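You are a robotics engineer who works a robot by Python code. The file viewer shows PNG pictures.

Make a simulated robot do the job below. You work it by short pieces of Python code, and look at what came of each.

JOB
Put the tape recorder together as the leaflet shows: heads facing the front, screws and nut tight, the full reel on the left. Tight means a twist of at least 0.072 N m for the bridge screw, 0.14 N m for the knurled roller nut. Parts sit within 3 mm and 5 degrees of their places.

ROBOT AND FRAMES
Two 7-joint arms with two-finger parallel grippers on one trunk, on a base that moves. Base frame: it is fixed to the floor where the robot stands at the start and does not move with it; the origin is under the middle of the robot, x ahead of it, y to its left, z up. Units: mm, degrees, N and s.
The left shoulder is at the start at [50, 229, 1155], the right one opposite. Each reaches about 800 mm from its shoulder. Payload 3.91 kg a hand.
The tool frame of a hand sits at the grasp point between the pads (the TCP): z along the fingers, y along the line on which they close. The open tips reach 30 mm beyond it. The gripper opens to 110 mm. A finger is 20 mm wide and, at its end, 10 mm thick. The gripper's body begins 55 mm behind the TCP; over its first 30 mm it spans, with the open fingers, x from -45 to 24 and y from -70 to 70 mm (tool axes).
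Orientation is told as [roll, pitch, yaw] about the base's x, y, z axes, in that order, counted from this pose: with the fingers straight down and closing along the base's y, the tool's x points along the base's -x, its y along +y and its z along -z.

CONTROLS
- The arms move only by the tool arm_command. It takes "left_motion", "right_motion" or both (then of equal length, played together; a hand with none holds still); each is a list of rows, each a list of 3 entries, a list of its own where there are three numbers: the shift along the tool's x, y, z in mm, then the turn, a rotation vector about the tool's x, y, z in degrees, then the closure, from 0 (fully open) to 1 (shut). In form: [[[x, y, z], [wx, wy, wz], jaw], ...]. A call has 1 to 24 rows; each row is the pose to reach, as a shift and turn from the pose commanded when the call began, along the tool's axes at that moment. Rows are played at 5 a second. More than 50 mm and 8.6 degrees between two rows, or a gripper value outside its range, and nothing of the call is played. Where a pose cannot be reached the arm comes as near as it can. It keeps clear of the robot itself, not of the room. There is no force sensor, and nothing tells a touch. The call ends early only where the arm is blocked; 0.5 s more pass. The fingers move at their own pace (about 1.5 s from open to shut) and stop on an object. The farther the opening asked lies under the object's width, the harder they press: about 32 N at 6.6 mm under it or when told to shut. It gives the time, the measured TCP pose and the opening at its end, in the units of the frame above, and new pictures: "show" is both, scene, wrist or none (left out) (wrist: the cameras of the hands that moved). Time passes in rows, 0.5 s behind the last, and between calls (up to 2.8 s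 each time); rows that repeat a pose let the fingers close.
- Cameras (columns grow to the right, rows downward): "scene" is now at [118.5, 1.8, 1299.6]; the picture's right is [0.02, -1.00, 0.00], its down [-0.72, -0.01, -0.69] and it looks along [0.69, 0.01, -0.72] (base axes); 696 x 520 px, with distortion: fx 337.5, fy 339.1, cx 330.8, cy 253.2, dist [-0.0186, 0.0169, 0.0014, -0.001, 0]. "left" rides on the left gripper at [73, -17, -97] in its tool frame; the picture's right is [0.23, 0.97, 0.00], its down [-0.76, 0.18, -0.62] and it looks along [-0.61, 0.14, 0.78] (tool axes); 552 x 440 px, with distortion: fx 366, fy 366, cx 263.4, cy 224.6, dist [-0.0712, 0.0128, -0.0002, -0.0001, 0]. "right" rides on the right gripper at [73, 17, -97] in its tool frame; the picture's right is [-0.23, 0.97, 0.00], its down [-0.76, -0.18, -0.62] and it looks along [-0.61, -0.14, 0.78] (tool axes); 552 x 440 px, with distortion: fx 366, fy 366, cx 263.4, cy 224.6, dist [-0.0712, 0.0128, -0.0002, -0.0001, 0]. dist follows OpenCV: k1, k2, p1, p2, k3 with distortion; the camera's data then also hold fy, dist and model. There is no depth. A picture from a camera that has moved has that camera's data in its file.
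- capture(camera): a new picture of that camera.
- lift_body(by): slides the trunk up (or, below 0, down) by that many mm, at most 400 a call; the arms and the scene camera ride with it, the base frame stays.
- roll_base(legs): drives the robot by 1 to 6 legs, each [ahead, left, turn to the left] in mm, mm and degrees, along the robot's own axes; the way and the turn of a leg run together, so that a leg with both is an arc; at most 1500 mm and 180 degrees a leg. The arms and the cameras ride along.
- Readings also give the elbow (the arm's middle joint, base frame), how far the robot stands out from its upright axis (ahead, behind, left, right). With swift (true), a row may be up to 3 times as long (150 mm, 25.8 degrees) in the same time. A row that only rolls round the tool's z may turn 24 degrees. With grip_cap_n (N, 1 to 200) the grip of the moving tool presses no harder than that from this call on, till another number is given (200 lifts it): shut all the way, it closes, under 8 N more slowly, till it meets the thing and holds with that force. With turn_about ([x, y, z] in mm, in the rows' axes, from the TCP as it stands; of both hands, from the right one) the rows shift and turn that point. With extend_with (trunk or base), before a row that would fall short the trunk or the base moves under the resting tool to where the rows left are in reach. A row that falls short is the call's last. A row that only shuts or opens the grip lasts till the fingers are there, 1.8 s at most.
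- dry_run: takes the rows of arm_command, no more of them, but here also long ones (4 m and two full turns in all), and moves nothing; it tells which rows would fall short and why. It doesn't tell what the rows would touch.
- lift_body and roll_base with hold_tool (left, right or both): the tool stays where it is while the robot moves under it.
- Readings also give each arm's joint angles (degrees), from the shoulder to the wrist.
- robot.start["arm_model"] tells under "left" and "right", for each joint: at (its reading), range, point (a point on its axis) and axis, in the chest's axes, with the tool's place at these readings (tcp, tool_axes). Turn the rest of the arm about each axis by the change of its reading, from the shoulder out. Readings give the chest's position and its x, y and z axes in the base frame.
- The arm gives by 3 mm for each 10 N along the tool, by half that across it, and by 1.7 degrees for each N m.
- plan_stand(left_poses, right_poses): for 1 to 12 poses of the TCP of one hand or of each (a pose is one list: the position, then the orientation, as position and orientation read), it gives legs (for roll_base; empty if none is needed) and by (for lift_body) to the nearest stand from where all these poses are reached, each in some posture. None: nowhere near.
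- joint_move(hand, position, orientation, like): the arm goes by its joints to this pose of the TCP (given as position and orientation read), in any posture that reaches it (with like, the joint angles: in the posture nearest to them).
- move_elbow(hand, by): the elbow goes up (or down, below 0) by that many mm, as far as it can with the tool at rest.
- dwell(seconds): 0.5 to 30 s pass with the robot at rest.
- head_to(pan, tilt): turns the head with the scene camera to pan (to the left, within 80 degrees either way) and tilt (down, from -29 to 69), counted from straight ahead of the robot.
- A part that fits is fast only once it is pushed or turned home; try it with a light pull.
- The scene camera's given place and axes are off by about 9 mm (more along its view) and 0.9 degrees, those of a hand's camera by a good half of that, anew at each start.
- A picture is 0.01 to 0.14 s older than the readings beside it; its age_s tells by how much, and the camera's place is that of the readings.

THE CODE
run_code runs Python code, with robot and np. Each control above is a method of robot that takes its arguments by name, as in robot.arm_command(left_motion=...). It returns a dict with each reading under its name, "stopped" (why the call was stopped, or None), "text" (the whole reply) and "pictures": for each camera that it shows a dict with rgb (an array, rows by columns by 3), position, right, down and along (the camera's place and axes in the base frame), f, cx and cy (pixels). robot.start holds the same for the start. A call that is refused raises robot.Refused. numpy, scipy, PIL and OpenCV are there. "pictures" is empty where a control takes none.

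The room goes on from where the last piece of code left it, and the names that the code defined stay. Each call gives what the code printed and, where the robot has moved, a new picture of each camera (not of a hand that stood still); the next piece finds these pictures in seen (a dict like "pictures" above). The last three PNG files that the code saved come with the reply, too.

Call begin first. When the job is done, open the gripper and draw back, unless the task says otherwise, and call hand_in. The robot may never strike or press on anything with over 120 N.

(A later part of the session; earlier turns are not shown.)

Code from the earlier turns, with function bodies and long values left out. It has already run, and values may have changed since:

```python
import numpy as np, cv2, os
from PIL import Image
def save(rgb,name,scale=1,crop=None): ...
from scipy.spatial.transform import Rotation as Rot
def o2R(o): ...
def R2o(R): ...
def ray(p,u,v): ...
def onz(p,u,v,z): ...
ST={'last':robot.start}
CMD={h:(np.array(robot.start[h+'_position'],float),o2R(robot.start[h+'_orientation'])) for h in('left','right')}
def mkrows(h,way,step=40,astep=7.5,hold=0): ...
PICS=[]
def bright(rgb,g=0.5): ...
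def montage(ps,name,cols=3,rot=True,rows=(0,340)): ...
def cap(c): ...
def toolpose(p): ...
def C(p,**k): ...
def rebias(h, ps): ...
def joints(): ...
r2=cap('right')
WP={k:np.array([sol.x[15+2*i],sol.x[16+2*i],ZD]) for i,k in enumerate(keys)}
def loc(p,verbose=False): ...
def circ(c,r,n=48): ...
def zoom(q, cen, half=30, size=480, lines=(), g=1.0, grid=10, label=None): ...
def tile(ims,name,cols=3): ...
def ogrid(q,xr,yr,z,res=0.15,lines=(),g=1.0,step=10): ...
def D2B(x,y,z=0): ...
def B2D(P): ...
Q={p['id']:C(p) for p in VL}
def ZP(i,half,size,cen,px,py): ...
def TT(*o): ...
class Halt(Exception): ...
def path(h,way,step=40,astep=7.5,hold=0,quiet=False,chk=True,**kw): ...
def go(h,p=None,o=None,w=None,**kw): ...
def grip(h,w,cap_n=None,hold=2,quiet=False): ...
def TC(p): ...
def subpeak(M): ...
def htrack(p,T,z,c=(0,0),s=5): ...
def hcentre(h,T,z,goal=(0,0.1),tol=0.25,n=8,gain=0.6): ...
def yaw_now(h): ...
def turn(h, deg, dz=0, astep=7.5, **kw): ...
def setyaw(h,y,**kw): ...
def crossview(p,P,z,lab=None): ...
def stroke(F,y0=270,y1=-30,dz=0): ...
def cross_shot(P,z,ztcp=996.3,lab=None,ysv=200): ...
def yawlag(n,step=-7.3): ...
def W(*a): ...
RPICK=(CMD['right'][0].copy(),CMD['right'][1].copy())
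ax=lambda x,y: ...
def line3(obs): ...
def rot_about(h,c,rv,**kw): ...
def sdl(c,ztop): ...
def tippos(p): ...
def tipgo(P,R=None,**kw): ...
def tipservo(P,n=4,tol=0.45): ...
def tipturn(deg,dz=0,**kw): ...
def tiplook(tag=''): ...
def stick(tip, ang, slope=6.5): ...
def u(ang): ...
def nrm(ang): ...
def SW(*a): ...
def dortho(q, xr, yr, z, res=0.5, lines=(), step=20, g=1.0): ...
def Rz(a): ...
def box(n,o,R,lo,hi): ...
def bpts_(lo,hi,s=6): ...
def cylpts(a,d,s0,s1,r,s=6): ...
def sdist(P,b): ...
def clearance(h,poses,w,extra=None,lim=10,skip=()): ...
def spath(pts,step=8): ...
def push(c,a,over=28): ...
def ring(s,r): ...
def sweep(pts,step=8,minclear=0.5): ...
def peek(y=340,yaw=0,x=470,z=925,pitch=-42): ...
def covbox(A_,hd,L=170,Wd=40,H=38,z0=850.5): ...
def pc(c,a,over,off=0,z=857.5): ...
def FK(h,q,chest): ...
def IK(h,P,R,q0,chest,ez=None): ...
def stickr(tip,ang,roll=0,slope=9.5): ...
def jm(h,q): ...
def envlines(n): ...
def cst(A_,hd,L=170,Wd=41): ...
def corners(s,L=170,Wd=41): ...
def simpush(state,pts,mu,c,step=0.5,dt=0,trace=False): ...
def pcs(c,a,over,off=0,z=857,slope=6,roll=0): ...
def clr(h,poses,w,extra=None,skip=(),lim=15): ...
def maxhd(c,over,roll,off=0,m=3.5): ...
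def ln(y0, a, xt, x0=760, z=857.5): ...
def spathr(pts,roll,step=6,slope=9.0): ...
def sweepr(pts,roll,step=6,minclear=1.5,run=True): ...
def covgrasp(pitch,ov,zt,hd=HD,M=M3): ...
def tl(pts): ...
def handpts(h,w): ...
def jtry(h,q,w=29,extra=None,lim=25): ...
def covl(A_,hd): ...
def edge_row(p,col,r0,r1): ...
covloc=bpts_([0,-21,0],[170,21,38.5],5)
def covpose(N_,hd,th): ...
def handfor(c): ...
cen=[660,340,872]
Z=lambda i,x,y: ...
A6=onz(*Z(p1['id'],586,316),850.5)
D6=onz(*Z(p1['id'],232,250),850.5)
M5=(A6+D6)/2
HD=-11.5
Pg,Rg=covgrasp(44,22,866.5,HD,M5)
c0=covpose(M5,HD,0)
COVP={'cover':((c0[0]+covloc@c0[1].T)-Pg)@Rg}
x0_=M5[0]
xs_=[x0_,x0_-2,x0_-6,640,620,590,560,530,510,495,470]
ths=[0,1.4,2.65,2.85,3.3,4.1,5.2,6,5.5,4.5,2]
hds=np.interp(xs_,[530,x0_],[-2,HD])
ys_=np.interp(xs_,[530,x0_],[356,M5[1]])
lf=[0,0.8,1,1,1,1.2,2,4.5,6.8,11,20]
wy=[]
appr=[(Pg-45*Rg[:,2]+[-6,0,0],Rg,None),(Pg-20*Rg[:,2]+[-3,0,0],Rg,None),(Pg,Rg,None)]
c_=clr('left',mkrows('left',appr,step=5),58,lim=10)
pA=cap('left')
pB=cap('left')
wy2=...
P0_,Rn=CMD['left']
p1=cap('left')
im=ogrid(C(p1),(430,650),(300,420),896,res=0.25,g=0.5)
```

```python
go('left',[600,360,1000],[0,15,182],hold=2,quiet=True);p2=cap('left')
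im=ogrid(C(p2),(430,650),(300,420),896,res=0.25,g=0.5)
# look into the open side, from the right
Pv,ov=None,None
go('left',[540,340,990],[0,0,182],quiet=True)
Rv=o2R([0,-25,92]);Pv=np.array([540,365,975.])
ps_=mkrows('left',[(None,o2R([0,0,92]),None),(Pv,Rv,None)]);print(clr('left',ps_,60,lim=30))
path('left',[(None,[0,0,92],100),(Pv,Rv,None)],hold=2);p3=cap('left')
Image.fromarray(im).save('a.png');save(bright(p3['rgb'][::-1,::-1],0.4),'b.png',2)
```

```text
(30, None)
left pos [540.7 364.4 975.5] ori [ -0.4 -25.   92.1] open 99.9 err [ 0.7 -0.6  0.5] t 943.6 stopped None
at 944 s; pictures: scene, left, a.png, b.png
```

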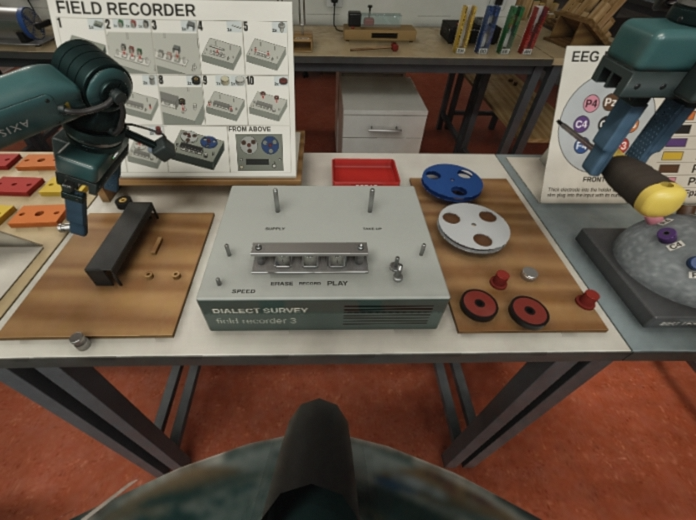

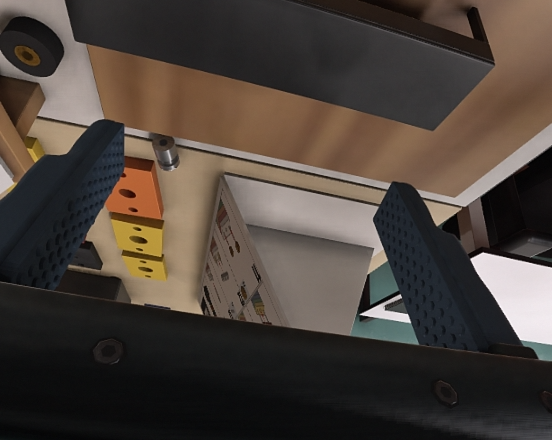

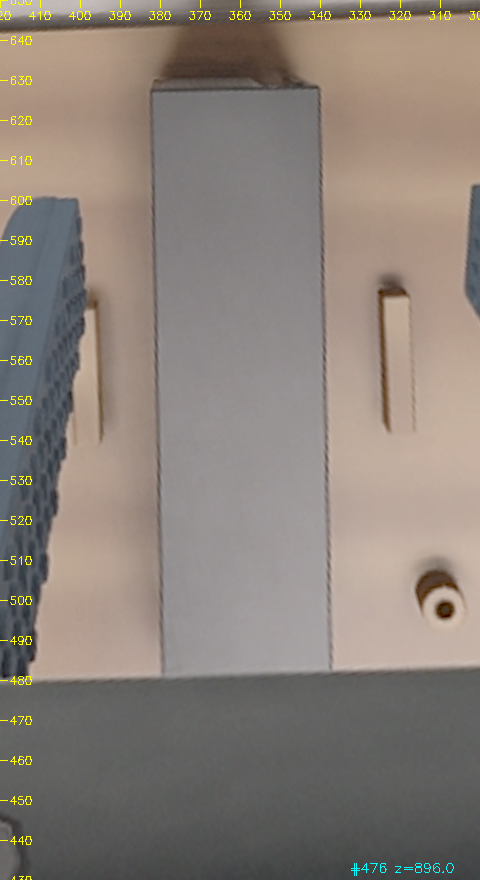

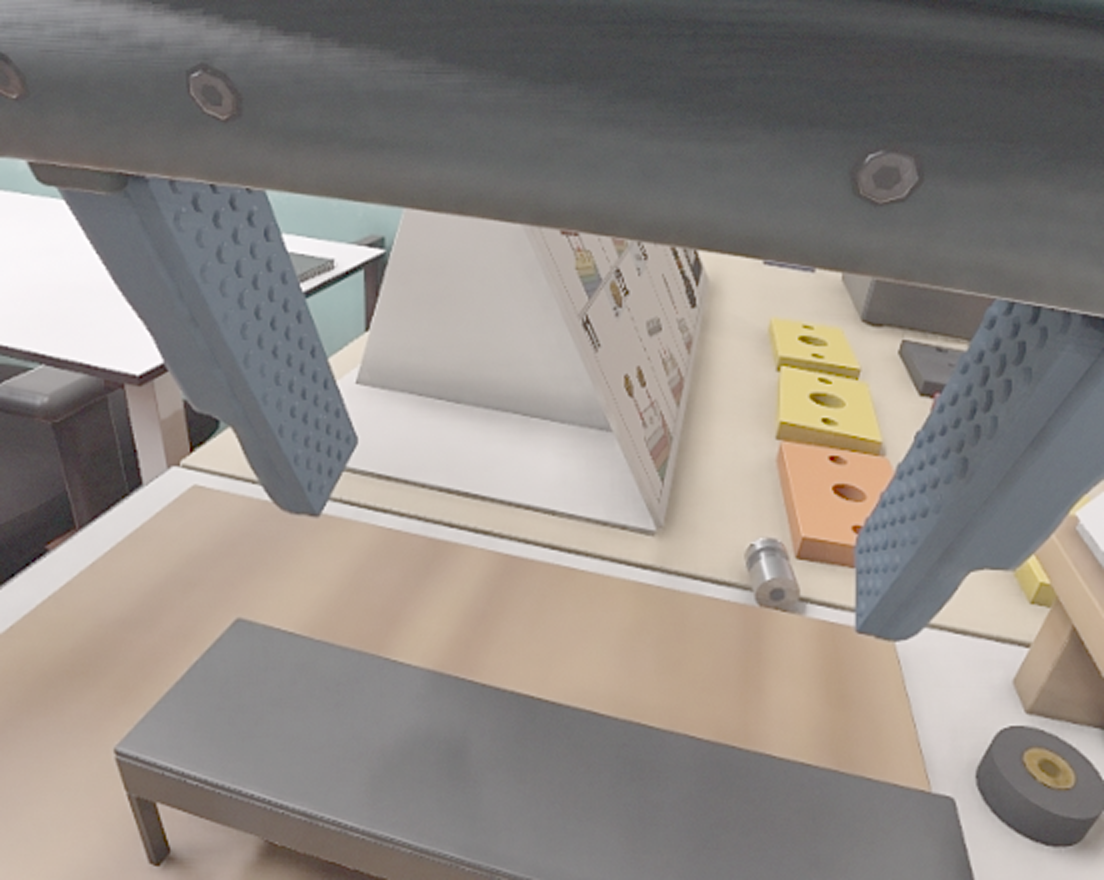

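```python
go('left',[540,360,1010],[0,0,92],quiet=True)
pr=[cap('right')]
path('right',[([560,-345,1070],RPICK[1],None),(RPICK[0]+[0,0,70],RPICK[1],None)],hold=2);pr.append(cap('right'))
go('right',RPICK[0]+[0,0,30],step=15,hold=2,quiet=True);pr.append(cap('right'));rebias('right',pr[1:]);joints()
montage(pr[1:],'a.png',cols=2,rows=(0,440))
```

```text
right pos [ 620.8 -383.7  959.4] ori [  -0.1    0.2 -177.9] open 26.7 err [-3.36 -0.73 -1.6 ] t 947.2 stopped None
rebias [-2.52 -0.42 -1.51] [ 0.02 -0.14 -0.26]
left [85.9, 50.7, -72.9, 74.8, -96.2, 102.4, -65.0] elbow [262.0, 458.4, 1134.7]
right [87.5, 32.5, -93.6, 35.5, -87.2, 85.3, 0.8] elbow [322.0, -379.8, 1131.3]
chest [-0.7, -0.0, 1146.5]
at 948 s; pictures: scene, right, left, a.png
```

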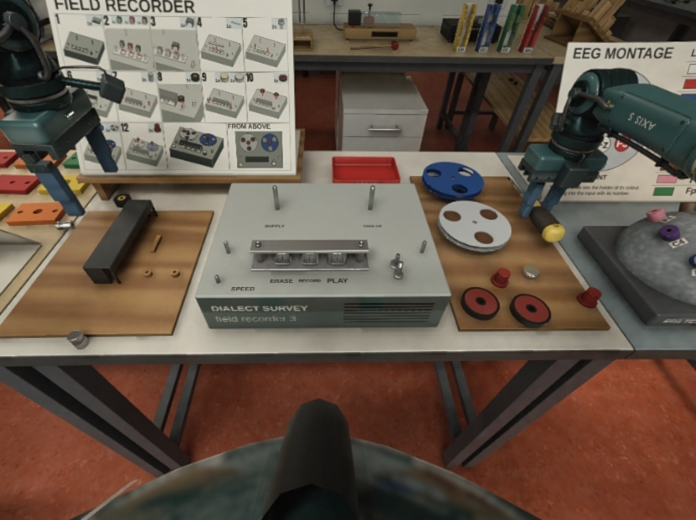

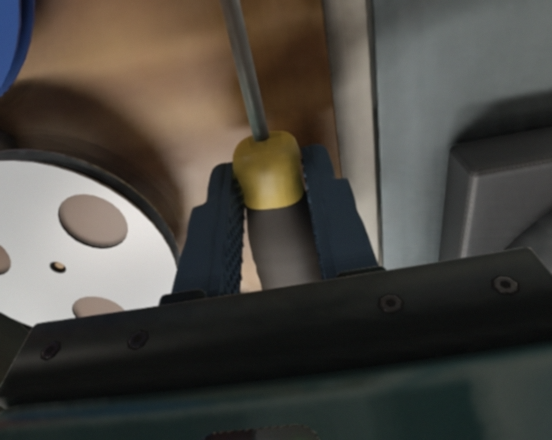

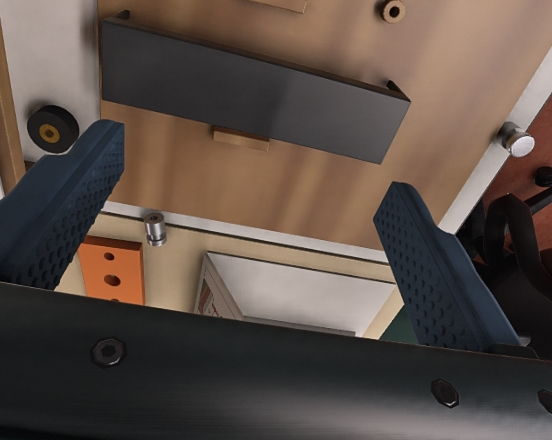

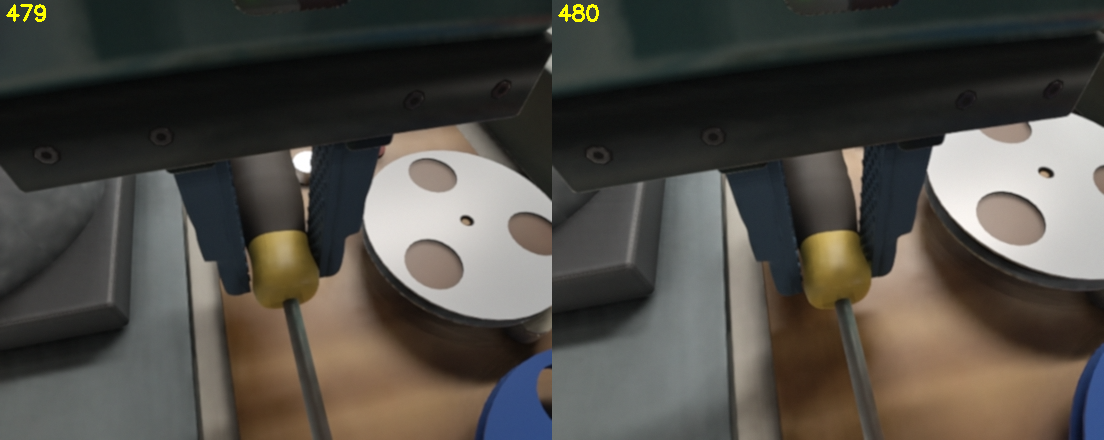

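```python
go('right',RPICK[0]+[0,0,10],RPICK[1],step=8,hold=2,quiet=True);ps_=[cap('right')]
for dz in (5,3,1.5,0):
    go('right',RPICK[0]+[0,0,dz],step=3,hold=1,quiet=True,chk=False);k=cap('right');ps_.append(k)
    e=toolpose(k)[0]-CMD['right'][0];d=np.abs(k['rgb'][:200,200:320].astype(float)-ps_[0]['rgb'][:200,200:320]).mean()
    print(dz,np.round(e,1),R2o(toolpose(k)[1]).round(1),round(d,1))
    if e[2]>1.8: break
Image.fromarray(np.hstack([k['rgb'][0:260,170:360] for k in ps_])).resize((190*len(ps_)*3//2,390)).save('a.png')
```

```text
5 [0.8 0.1 1.8] [  -0.     0.1 -177.5] 11.6
at 950 s; pictures: scene, right, a.png
```

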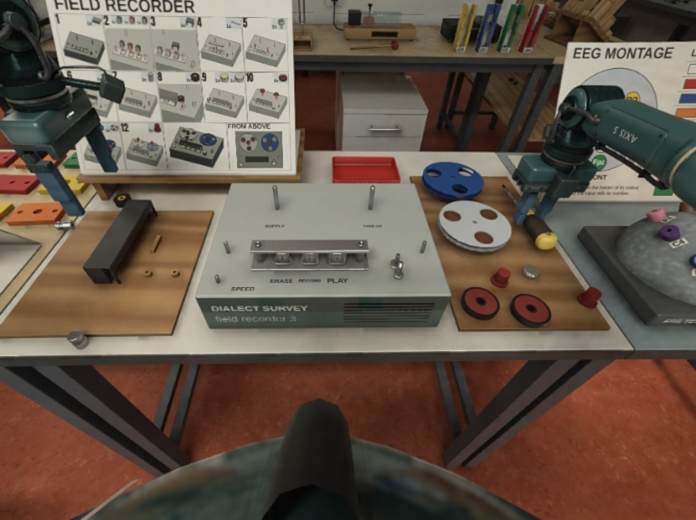

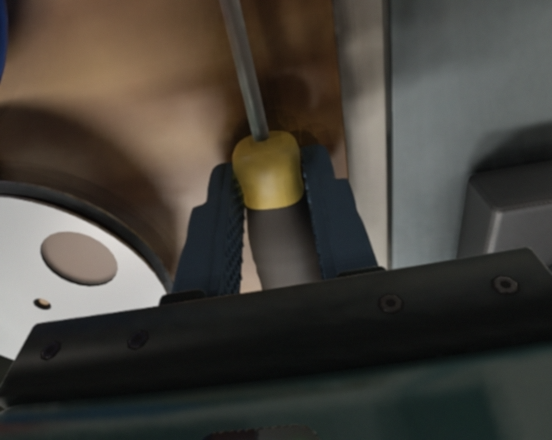

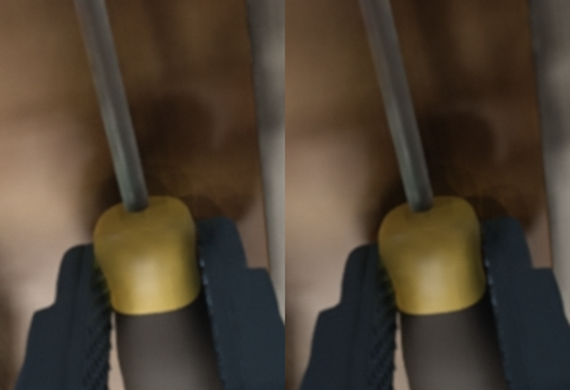

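```python
print(np.round(toolpose(ps_[0])[0]-ps_[0]['cmd'][0],1))
for dz in (3,1.5,0,-1.2):
    go('right',RPICK[0]+[0,0,dz],step=3,hold=1,quiet=True,chk=False);k=cap('right');ps_.append(k)
    e=toolpose(k)[0]-CMD['right'][0]
    print(dz,np.round(e,1),R2o(toolpose(k)[1]).round(1))
    if e[2]>2.8: break
Image.fromarray(np.hstack([k['rgb'][0:260,170:360] for k in ps_])).resize((190*len(ps_)*4//3,346)).save('a.png')
```

```text
[ 2.   1.1 -0. ]
3 [1.7 0.4 1.1] [   0.     0.1 -177.4]
1.5 [ 2.  -0.5  1.2] [  -0.     0.1 -177.4]
0 [1.1 0.4 0.6] [   0.     0.1 -177.4]
-1.2 [ 2.7 -0.3  1.9] [   0.     0.2 -177.4]
at 953 s; pictures: scene, right, a.png
```

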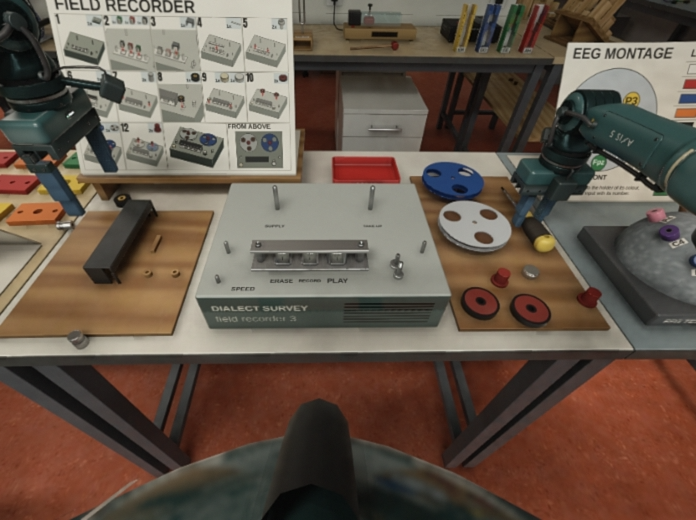

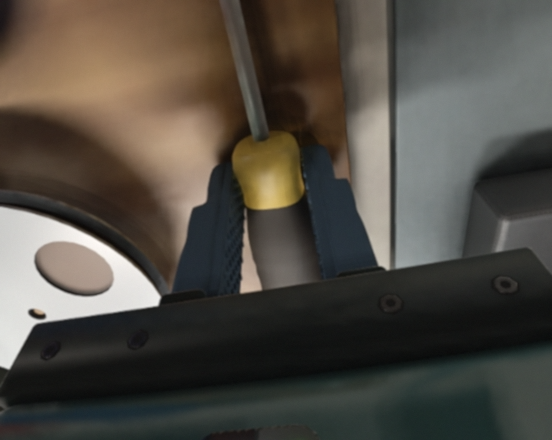

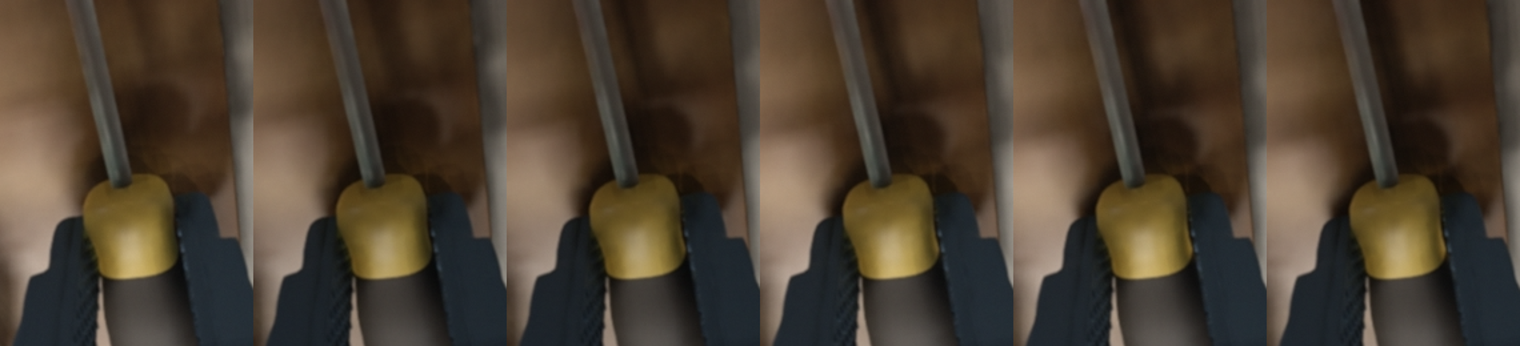

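```python
go('right',RPICK[0]+[0,0,-2.2],step=3,hold=1,chk=False)
grip('right',33,hold=2,quiet=True);k1=cap('right')
grip('right',48,hold=2,quiet=True)
CMD['right']=(CMD['right'][0]+[1.7,0.2,1.0],CMD['right'][1])
go('right',RPICK[0]+[0,0,40],step=12,quiet=True)
go('right',[600,-370,1000],[0,12,-178],hold=2);k2=cap('right')
montage([k1,k2],'a.png',cols=2,rows=(0,440))
```

```text
right pos [ 627.  -384.1  891.8] ori [   0.1    0.2 -177.4] open 26.7 err [ 2.84 -1.13  3.  ] t 953.0 stopped None
right pos [ 601.6 -370.8  998.4] ori [  -0.2   12.  -177.8] open 47.6 err [ 1.6 -0.8 -1.6] t 957.3 stopped None
at 957 s; pictures: scene, right, a.png
```

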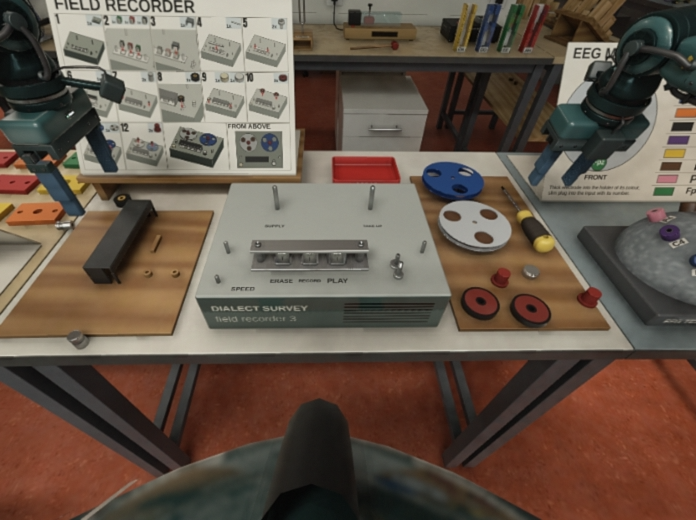

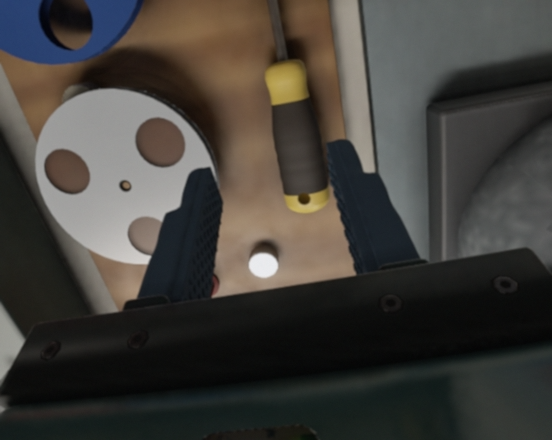

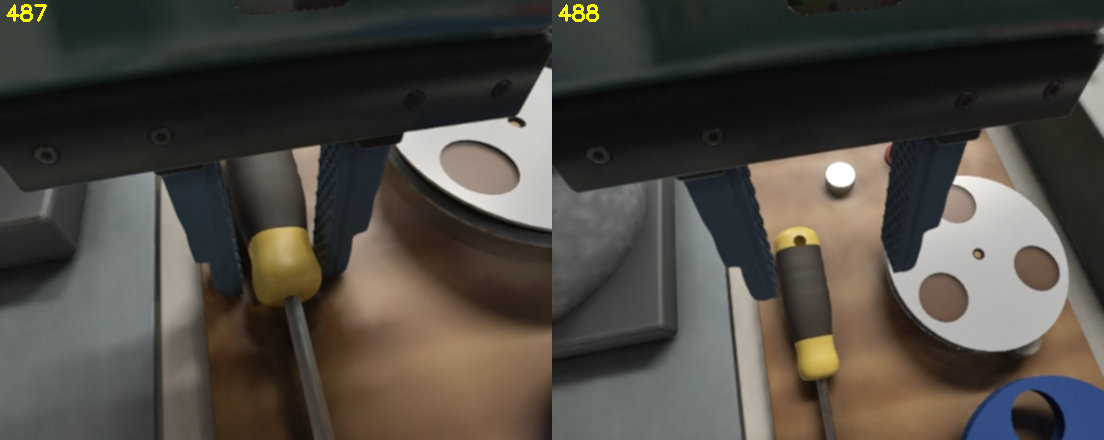

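```python
go('right',[470,-300,1060],[0,0,-178],hold=1,quiet=True)
print({k:np.round(B2D(v),1) for k,v in WP.items()} if isinstance(WP,dict) else WP)
```

```text
{'SUPPLY': array([78. , 56.3,  0. ]), 'TAKEUP': array([ 75.5, -99.6,   0. ]), 'SPEED': array([-48.8,  85.9,   0. ]), 'ERASE': array([-36.,  36.,   0.]), 'RECORD': array([-35.9,  -2.2,   0. ]), 'PLAY': array([-35.8, -39.7,   0. ]), 'PLAY_l': array([-35.8, -31.7,   0. ]), 'PLAY_r': array([-35.8, -47.7,   0. ]), 'RECORD_l': array([-35.9,   5.8,   0. ]), 'RECORD_r': array([-35.9, -10.2,   0. ]), 'ERASE_l': array([-36.,  44.,   0.]), 'ERASE_r': array([-36.,  28.,   0.]), 'TAKEUP_l': array([ 75.5, -91.6,   0. ]), 'TAKEUP_r': array([  75.5, -107.6,    0. ]), 'SUPPLY_l': array([78.1, 64.3,  0. ]), 'SUPPLY_r': array([78. , 48.3,  0. ]), 'SPEED_l': array([-48.8,  93.9,   0. ]), 'SPEED_r': array([-48.8,  77.9,   0. ]), 'hREC': array([ 2.1, -0.2, 25.8]), 'hERA': array([ 2.5, 37.5, 25.8])}
at 959 s; pictures: scene, right
```

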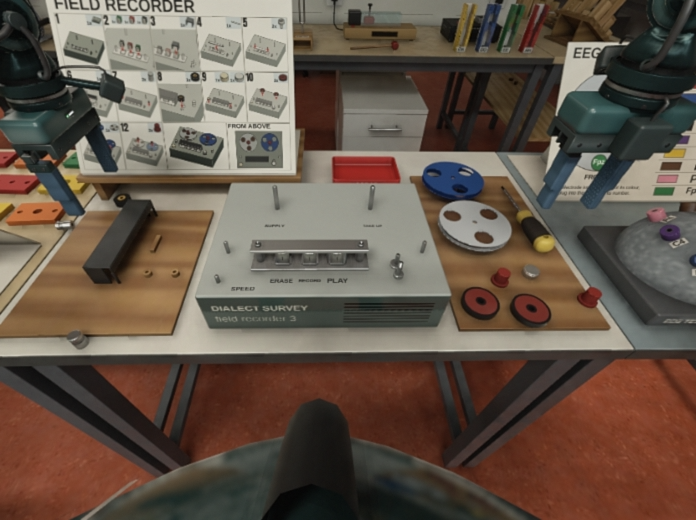

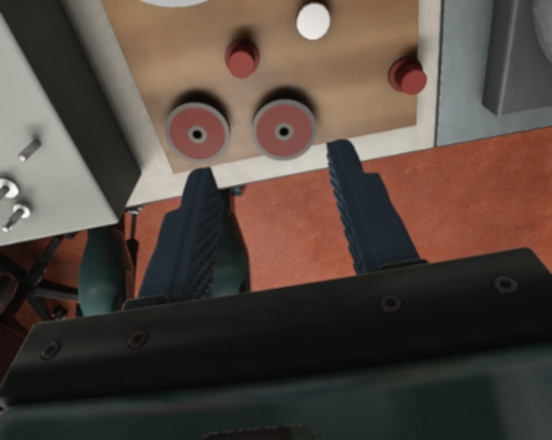

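```python
def view(h,tgt,yaw,pitch=0,dist=170,aim=(0,0),zmin=1018,hold=2):
    # put the camera 'dist' from tgt, with tgt in the upper (unblocked) part of the picture
    R=o2R([0,pitch,yaw]);t=TC(PICS[60] if h=='left' else r2);o_,d_=ray(t,265+aim[0],130+aim[1])
    P=np.array(tgt,float)-R@(o_+dist*d_)
    if P[2]<zmin:
        dd=R@d_;P=P-dd*(zmin-P[2])/(-dd[2])
    return P,R
def visit(h,P,R,w=None,extra=None,safe=None,minc=8,skip=()):
    # go there with the yaw change taken the legal way round
    y0=R2o(CMD[h][1])[2];y1=R2o(R)[2]
    if h=='left':
        y0=y0+360 if y0<-60 else y0;y1=y1+360 if y1<-60 else y1
    else:
        y0=y0-360 if y0>60 else y0;y1=y1-360 if y1>60 else y1
    P0_,Ra=CMD[h];n=max(1,int(np.ceil(abs(y1-y0)/60)));way=[]
    Ta=Rot.from_euler('z',-y0,degrees=True).as_matrix()@Ra;Tb=Rot.from_euler('z',-y1,degrees=True).as_matrix()@R;rv=Rot.from_matrix(Tb@Ta.T).as_rotvec()
    Pa=P0_.copy();Pb=np.array(P,float)
    if safe is not None:
        if Pa[2]<safe: Pa[2]=safe;way.append((Pa.copy(),Ra,None))
        Pb=Pb.copy();Pb[2]=max(Pb[2],safe)
    for i in range(1,n+1):
        t=i/n;way.append((Pa+(Pb-Pa)*t,Rot.from_euler('z',y0+(y1-y0)*t,degrees=True).as_matrix()@Rot.from_rotvec(rv*t).as_matrix()@Ta,w))
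    if np.linalg.norm(Pb-P)>0.01: way.append((np.array(P,float),R,None))
    wd=w if w is not None else ST['last'][h+'_opening']
    c_=clr(h,mkrows(h,[(a,b,None) for a,b,c in way],step=15),wd,extra,skip=skip,lim=minc+2)
    if c_[0]<minc: raise Halt('clearance %s'%(c_,))
    path(h,way,hold=2,quiet=True);return cap(h)
box('cover',[541.4,359.2,0],np.eye(3),[-87,-23,850],[87,23,897])
tg=D2B(-12,108,8);VL=[]
for yaw,pitch in ((90,0),(0,0),(180,5),(262,0)):
    P,R=view('left',tg,yaw,pitch,dist=150,zmin=1012);p=visit('left',P,R,w=110);loc(p,True);VL.append(p)
montage(VL,'a.png',cols=2,rows=(0,340))
```

```text
loc 489 ['SPEED', 'SPEED_l', 'SPEED_r'] [0.52 0.94 0.13] chi2 5.2
loc 490 ['SUPPLY', 'SPEED', 'ERASE', 'RECORD_l', 'ERASE_l', 'ERASE_r', 'SUPPLY_l', 'SUPPLY_r', 'SPEED_l', 'SPEED_r'] [ 0.29 -0.27  0.6 ] chi2 4.0
loc 491 ['SPEED', 'PLAY', 'PLAY_l', 'PLAY_r', 'RECORD_r', 'ERASE_l', 'SPEED_l', 'SPEED_r'] [ 0.65  0.1  -0.29] chi2 3.4
loc 492 ['SPEED', 'ERASE', 'RECORD', 'PLAY_l', 'RECORD_l', 'RECORD_r', 'ERASE_l', 'ERASE_r', 'SPEED_l', 'SPEED_r'] [ 0.42  0.9  -0.41] chi2 6.0
at 973 s; pictures: scene, left, a.png
```

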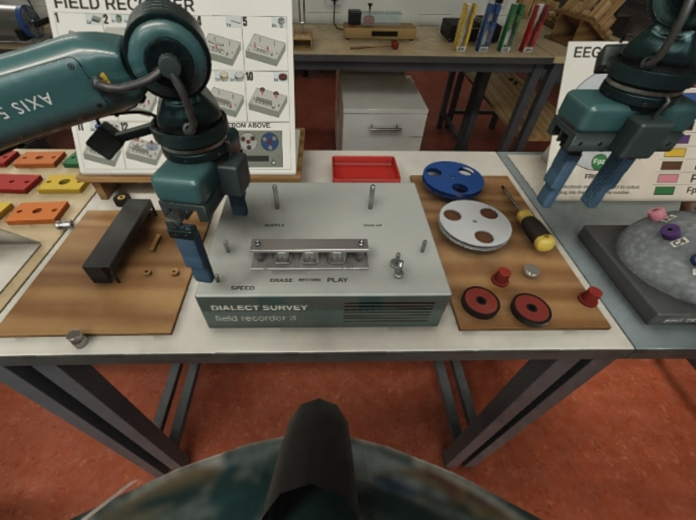

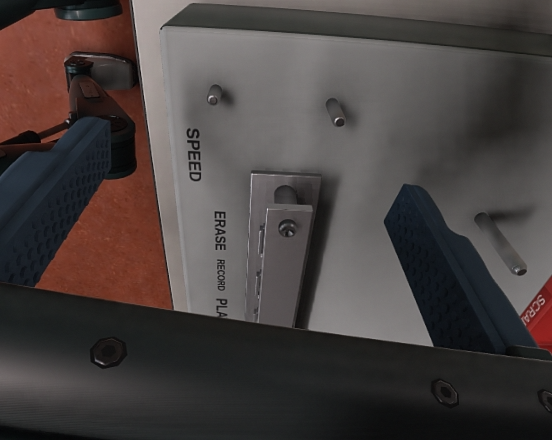

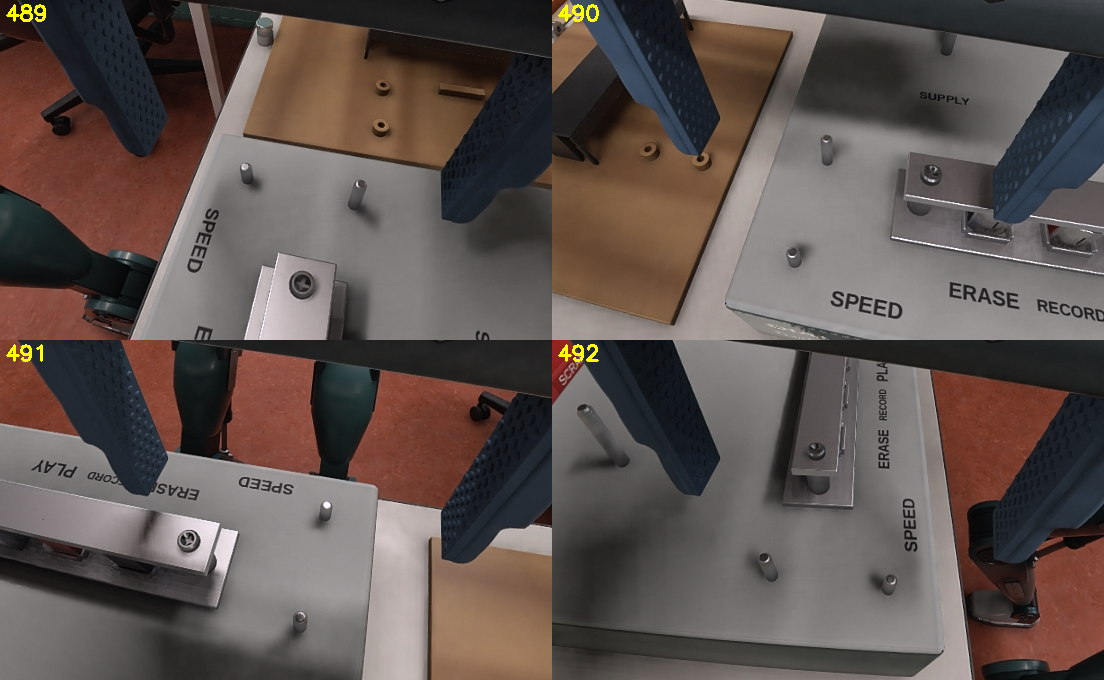

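```python
def pinl(x,y,r,h,z0=0): return [circ(D2B(x,y,z0),r),circ(D2B(x,y,h),r)]
for p in VL: Q[p['id']]=loc(p)
cs_=D2B(-37,123,7);cp_=D2B(18,120,10)
ims=[zoom(Q[p['id']],cs_,half=22,size=352,grid=10) for p in VL]+[zoom(Q[p['id']],cp_,half=22,size=352,grid=10) for p in VL]
tile(ims,'a.png',cols=4)
ims=[dortho(Q[p['id']],(-30,30),(55,100),4,res=0.125,step=10) for p in VL];tile(ims,'b.png',cols=4)
```

```text
at 973 s; pictures: a.png, b.png
```

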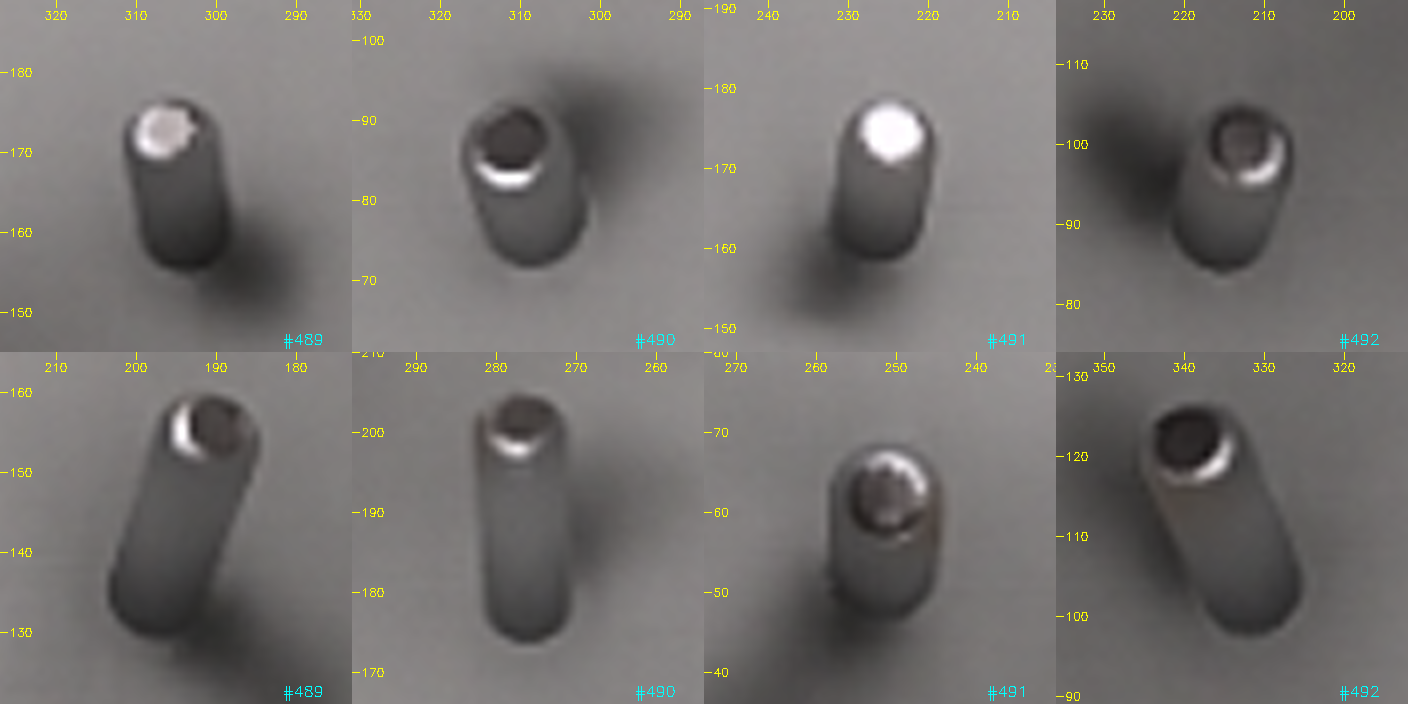

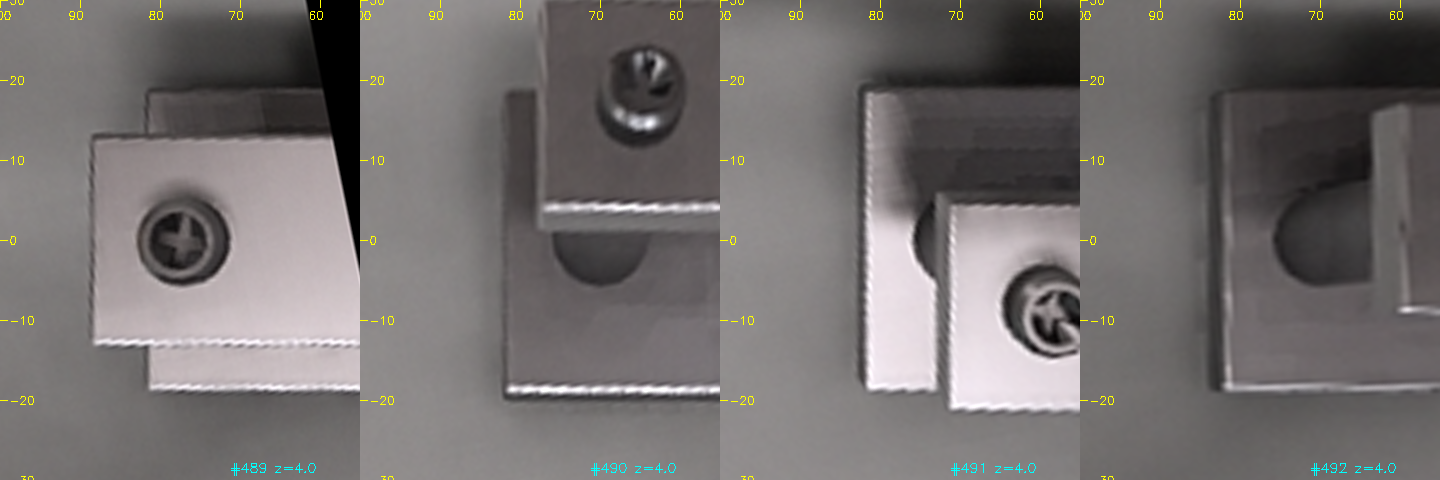

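```python
Z=lambda i,c,x,y:ZP(i,22,352,c,x,y)
SPD=B2D(TT(Z(489,cs_,168,129),Z(490,cs_,514,138),Z(491,cs_,891,130),Z(492,cs_,1242,141)));print('speed top',SPD)
PNL=B2D(TT(Z(489,cp_,215,426),Z(490,cp_,522,420),Z(491,cp_,886,500),Z(492,cp_,1187,439)));print('pinL top',PNL)
tg=D2B(-10,-125,8);VR=[]
for yaw,pitch in ((262,0),(180,0),(95,-8),(10,0)):
    P,R=view('left',tg,yaw,pitch,dist=150,zmin=1020)
    try:
        p=visit('left',P,R,w=110);loc(p,True);VR.append(p)
    except Halt as e: print(yaw,np.round(P),e)
montage(VR,'a.png',cols=2,rows=(0,340))
```

```text
[405.31 148.6  946.47] [0.16, 0.1, 0.21, 0.12]
speed top [-36.85 123.06  13.47]
[460.53 147.47 955.18] [0.12, 0.18, 0.09, 0.12]
pinL top [ 18.29 120.05  22.17]
loc 493 ['TAKEUP', 'TAKEUP_l', 'TAKEUP_r'] [ 0.29  0.73 -0.09] chi2 3.1
loc 494 ['RECORD_r'] [-0.08  0.75  0.45] chi2 3.7
loc 495 ['SUPPLY', 'ERASE', 'RECORD', 'PLAY', 'PLAY_l', 'PLAY_r', 'RECORD_l', 'RECORD_r', 'ERASE_l', 'ERASE_r', 'SUPPLY_l', 'SUPPLY_r'] [ 0.1   0.25 -0.22] chi2 1.9
loc 496 ['TAKEUP', 'RECORD', 'PLAY', 'PLAY_l', 'PLAY_r', 'RECORD_l', 'RECORD_r', 'ERASE_r', 'TAKEUP_l', 'TAKEUP_r'] [ 0.09 -0.91  0.03] chi2 6.1
at 983 s; pictures: scene, left, a.png
```

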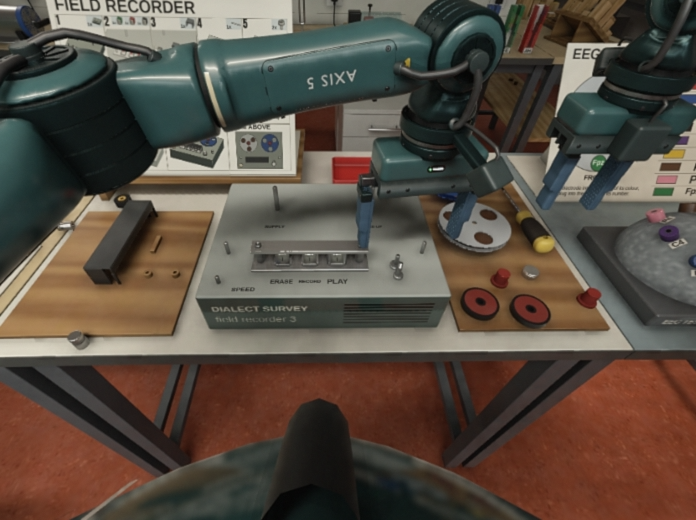

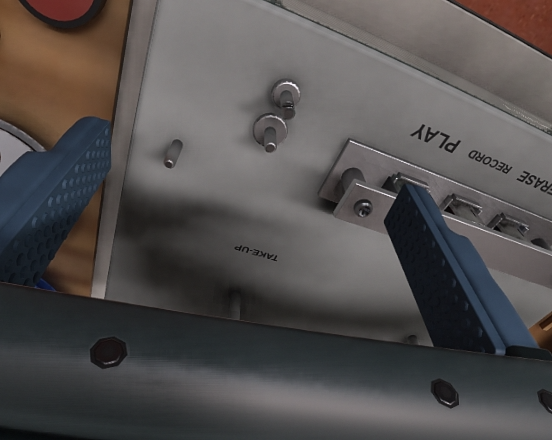

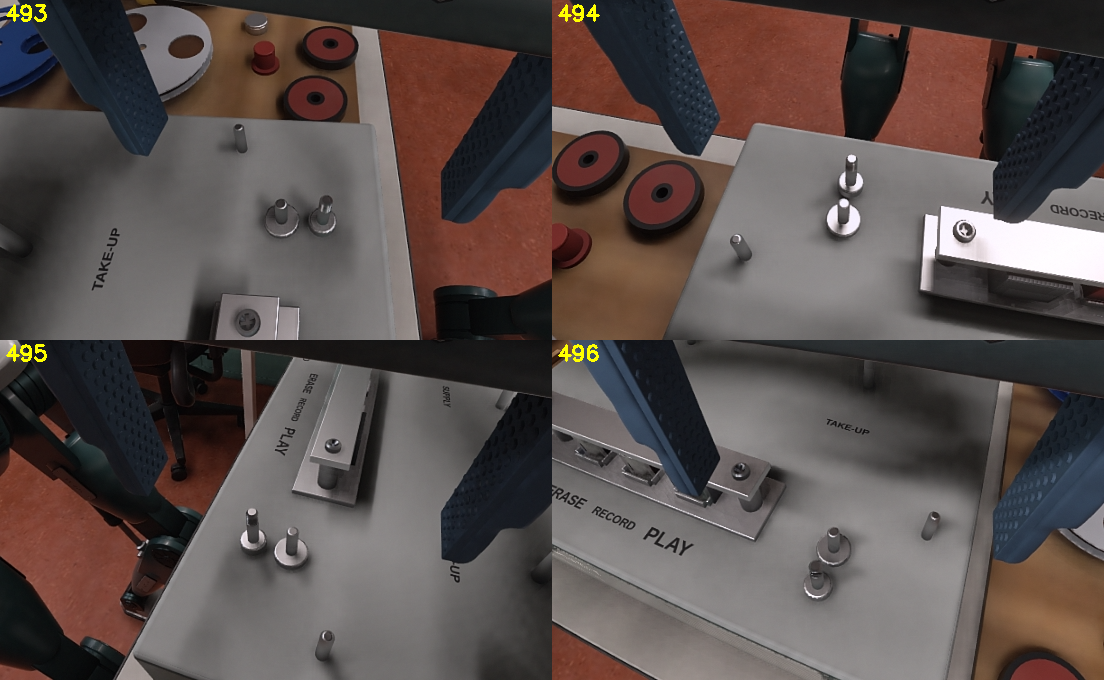

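```python
for p in VR: Q[p['id']]=loc(p)
cs_=D2B(-18,-124,12);cp_=D2B(18,-165,10)
ims=[zoom(Q[p['id']],cs_,half=50,size=700,grid=10) for p in VR];tile(ims,'a.png',cols=2)
ims=[zoom(Q[p['id']],cp_,half=22,size=352,grid=10) for p in VR];tile(ims,'b.png',cols=4)
ims=[dortho(Q[p['id']],(-30,30),(-100,-55),4,res=0.125,step=10) for p in VR];tile(ims,'c.png',cols=4)
```

```text
at 983 s; pictures: a.png, b.png, c.png
```

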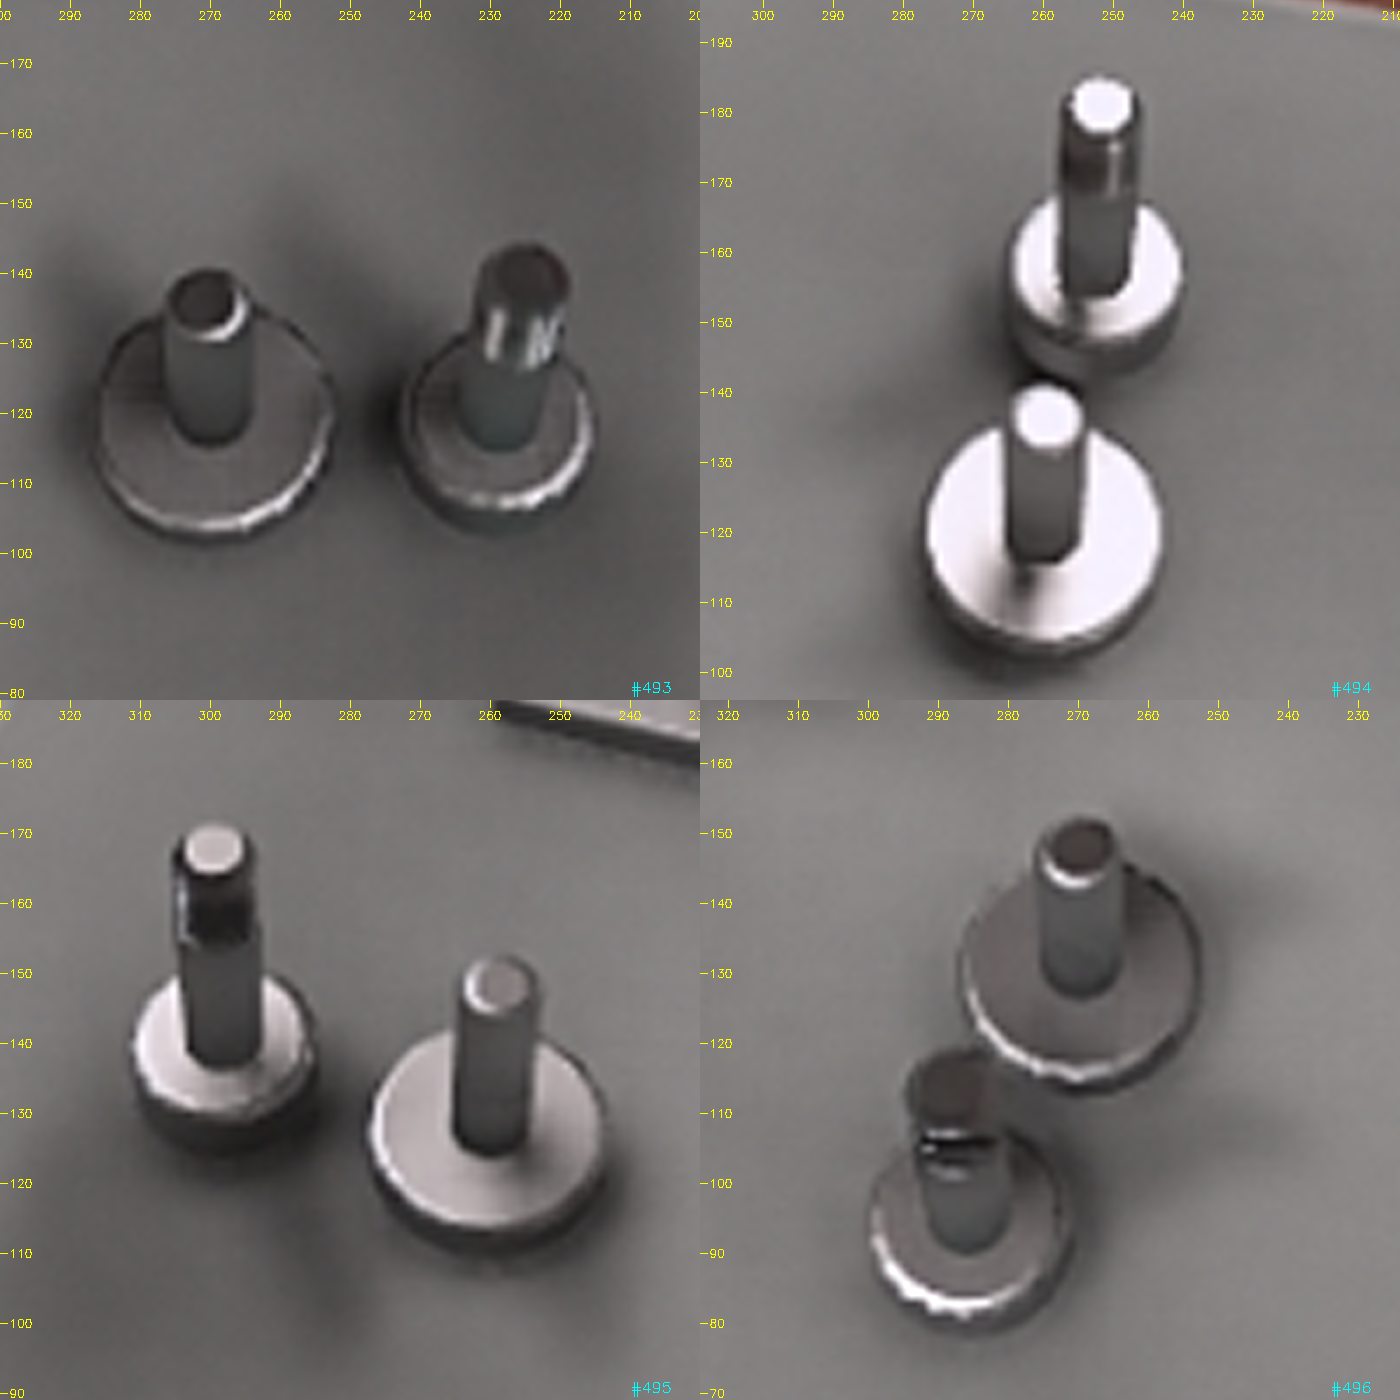

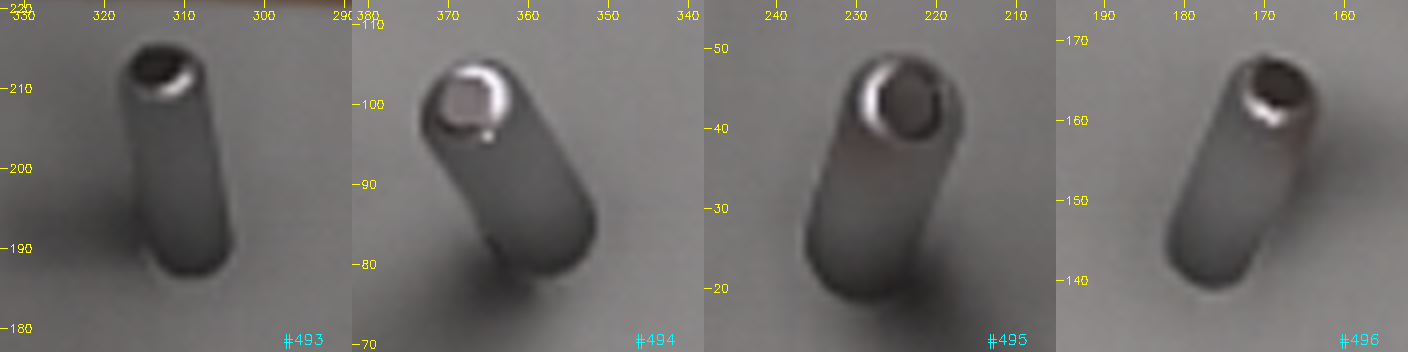

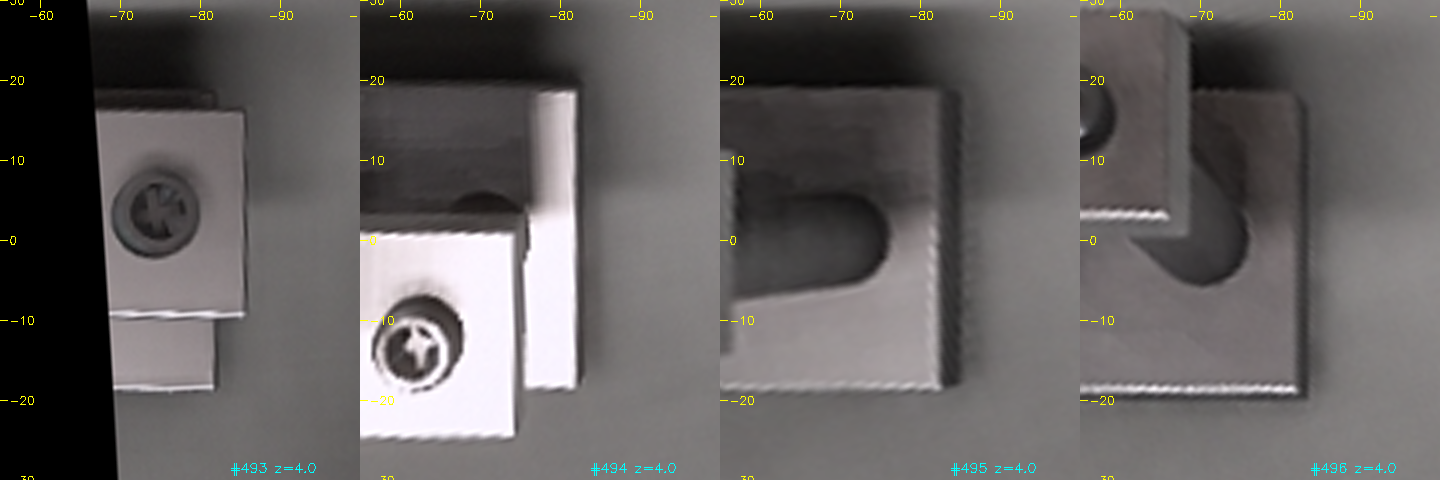

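```python
Z=lambda i,x,y:ZP(i,50,700,cs_,x,y)
STUD=B2D(TT(Z(493,526,275),Z(494,1102,104),Z(495,213,848),Z(496,955,1085)));print('stud top',STUD)
CAPS=B2D(TT(Z(493,203,298),Z(494,1047,415),Z(495,497,984),Z(496,1084,845)));print('capstan top',CAPS)
print('stud collar',B2D(TT(Z(493,500,414),Z(494,1097,266),Z(495,222,1040),Z(496,968,1215))))
print('capstan collar',B2D(TT(Z(493,214,416),Z(494,1043,530),Z(495,487,1130),Z(496,1081,965))))
Z=lambda i,x,y:ZP(i,22,352,cp_,x,y)
PNR=B2D(TT(Z(493,159,66),Z(494,466,102),Z(495,908,101),Z(496,1281,84)));print('pinR top',PNR)
VS={}
for name,xy,vs in (('R',(120,-98.5),((10,0),(95,0),(185,15))),('L',(120,58),((185,15),(270,0),(90,0),(10,0)))):
    VS[name]=[]
    for yaw,pitch in vs:
        P,R=view('left',D2B(xy[0]-22,xy[1],15),yaw,pitch,dist=150,zmin=1032)
        try:
            p=visit('left',P,R,w=110);loc(p,True);VS[name].append(p);Q[p['id']]=loc(p)
        except Halt as e: print(yaw,np.round(P),str(e)[:150])
ims=[zoom(Q[p['id']],D2B(*xy,25),half=50,size=400,grid=10) for name,xy in (('R',(120,-98.5)),('L',(120,58))) for p in VS[name]]
ims+=[np.zeros_like(ims[0])]*(-len(ims)%4);tile(ims,'a.png',cols=4)
```

```text
[421.98 -96.5  962.11] [0.18, 0.09, 0.16, 0.15]
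stud top [ -28.54 -122.47   29.11]
[442.61 -95.94 955.63] [0.1, 0.26, 0.18, 0.19]
capstan top [  -7.91 -122.61   22.63]
[421.91 -96.48 938.77] [0.17, 0.09, 0.11, 0.09]
stud collar [ -28.62 -122.44    5.77]
[442.47 -95.75 936.26] [0.24, 0.12, 0.1, 0.17]
capstan collar [  -8.04 -122.42    3.26]
[ 470.19 -138.01  955.24] [0.21, 0.27, 0.12, 0.08]
pinR top [  18.22 -165.59   22.23]
loc 497 ['SUPPLY', 'TAKEUP', 'TAKEUP_l', 'TAKEUP_r', 'SUPPLY_l', 'SUPPLY_r'] [-0.32 -0.01 -0.12] chi2 1.4
loc 498 ['SUPPLY', 'TAKEUP', 'TAKEUP_l', 'TAKEUP_r', 'SUPPLY_l', 'SUPPLY_r'] [ 0.27 -0.11 -0.41] chi2 1.6
loc 499 ['TAKEUP', 'TAKEUP_l', 'TAKEUP_r'] [ 0.06 -0.45 -0.03] chi2 1.3
loc 500 ['SUPPLY', 'TAKEUP', 'TAKEUP_l', 'TAKEUP_r', 'SUPPLY_l', 'SUPPLY_r'] [ 0.05 -0.04  0.19] chi2 0.5
loc 501 ['SUPPLY', 'TAKEUP', 'ERASE', 'ERASE_l', 'ERASE_r', 'TAKEUP_l', 'TAKEUP_r', 'SUPPLY_l', 'SUPPLY_r'] [ 0.49 -0.86  0.35] chi2 9.3
loc 502 ['SUPPLY', 'SPEED', 'SUPPLY_l', 'SUPPLY_r', 'SPEED_l', 'SPEED_r'] [ 0.13 -0.   -0.32] chi2 1.5
loc 503 ['SUPPLY', 'SUPPLY_l', 'SUPPLY_r'] [ 0.01 -0.19  0.03] chi2 0.3
at 1003 s; pictures: scene, left, a.png
```

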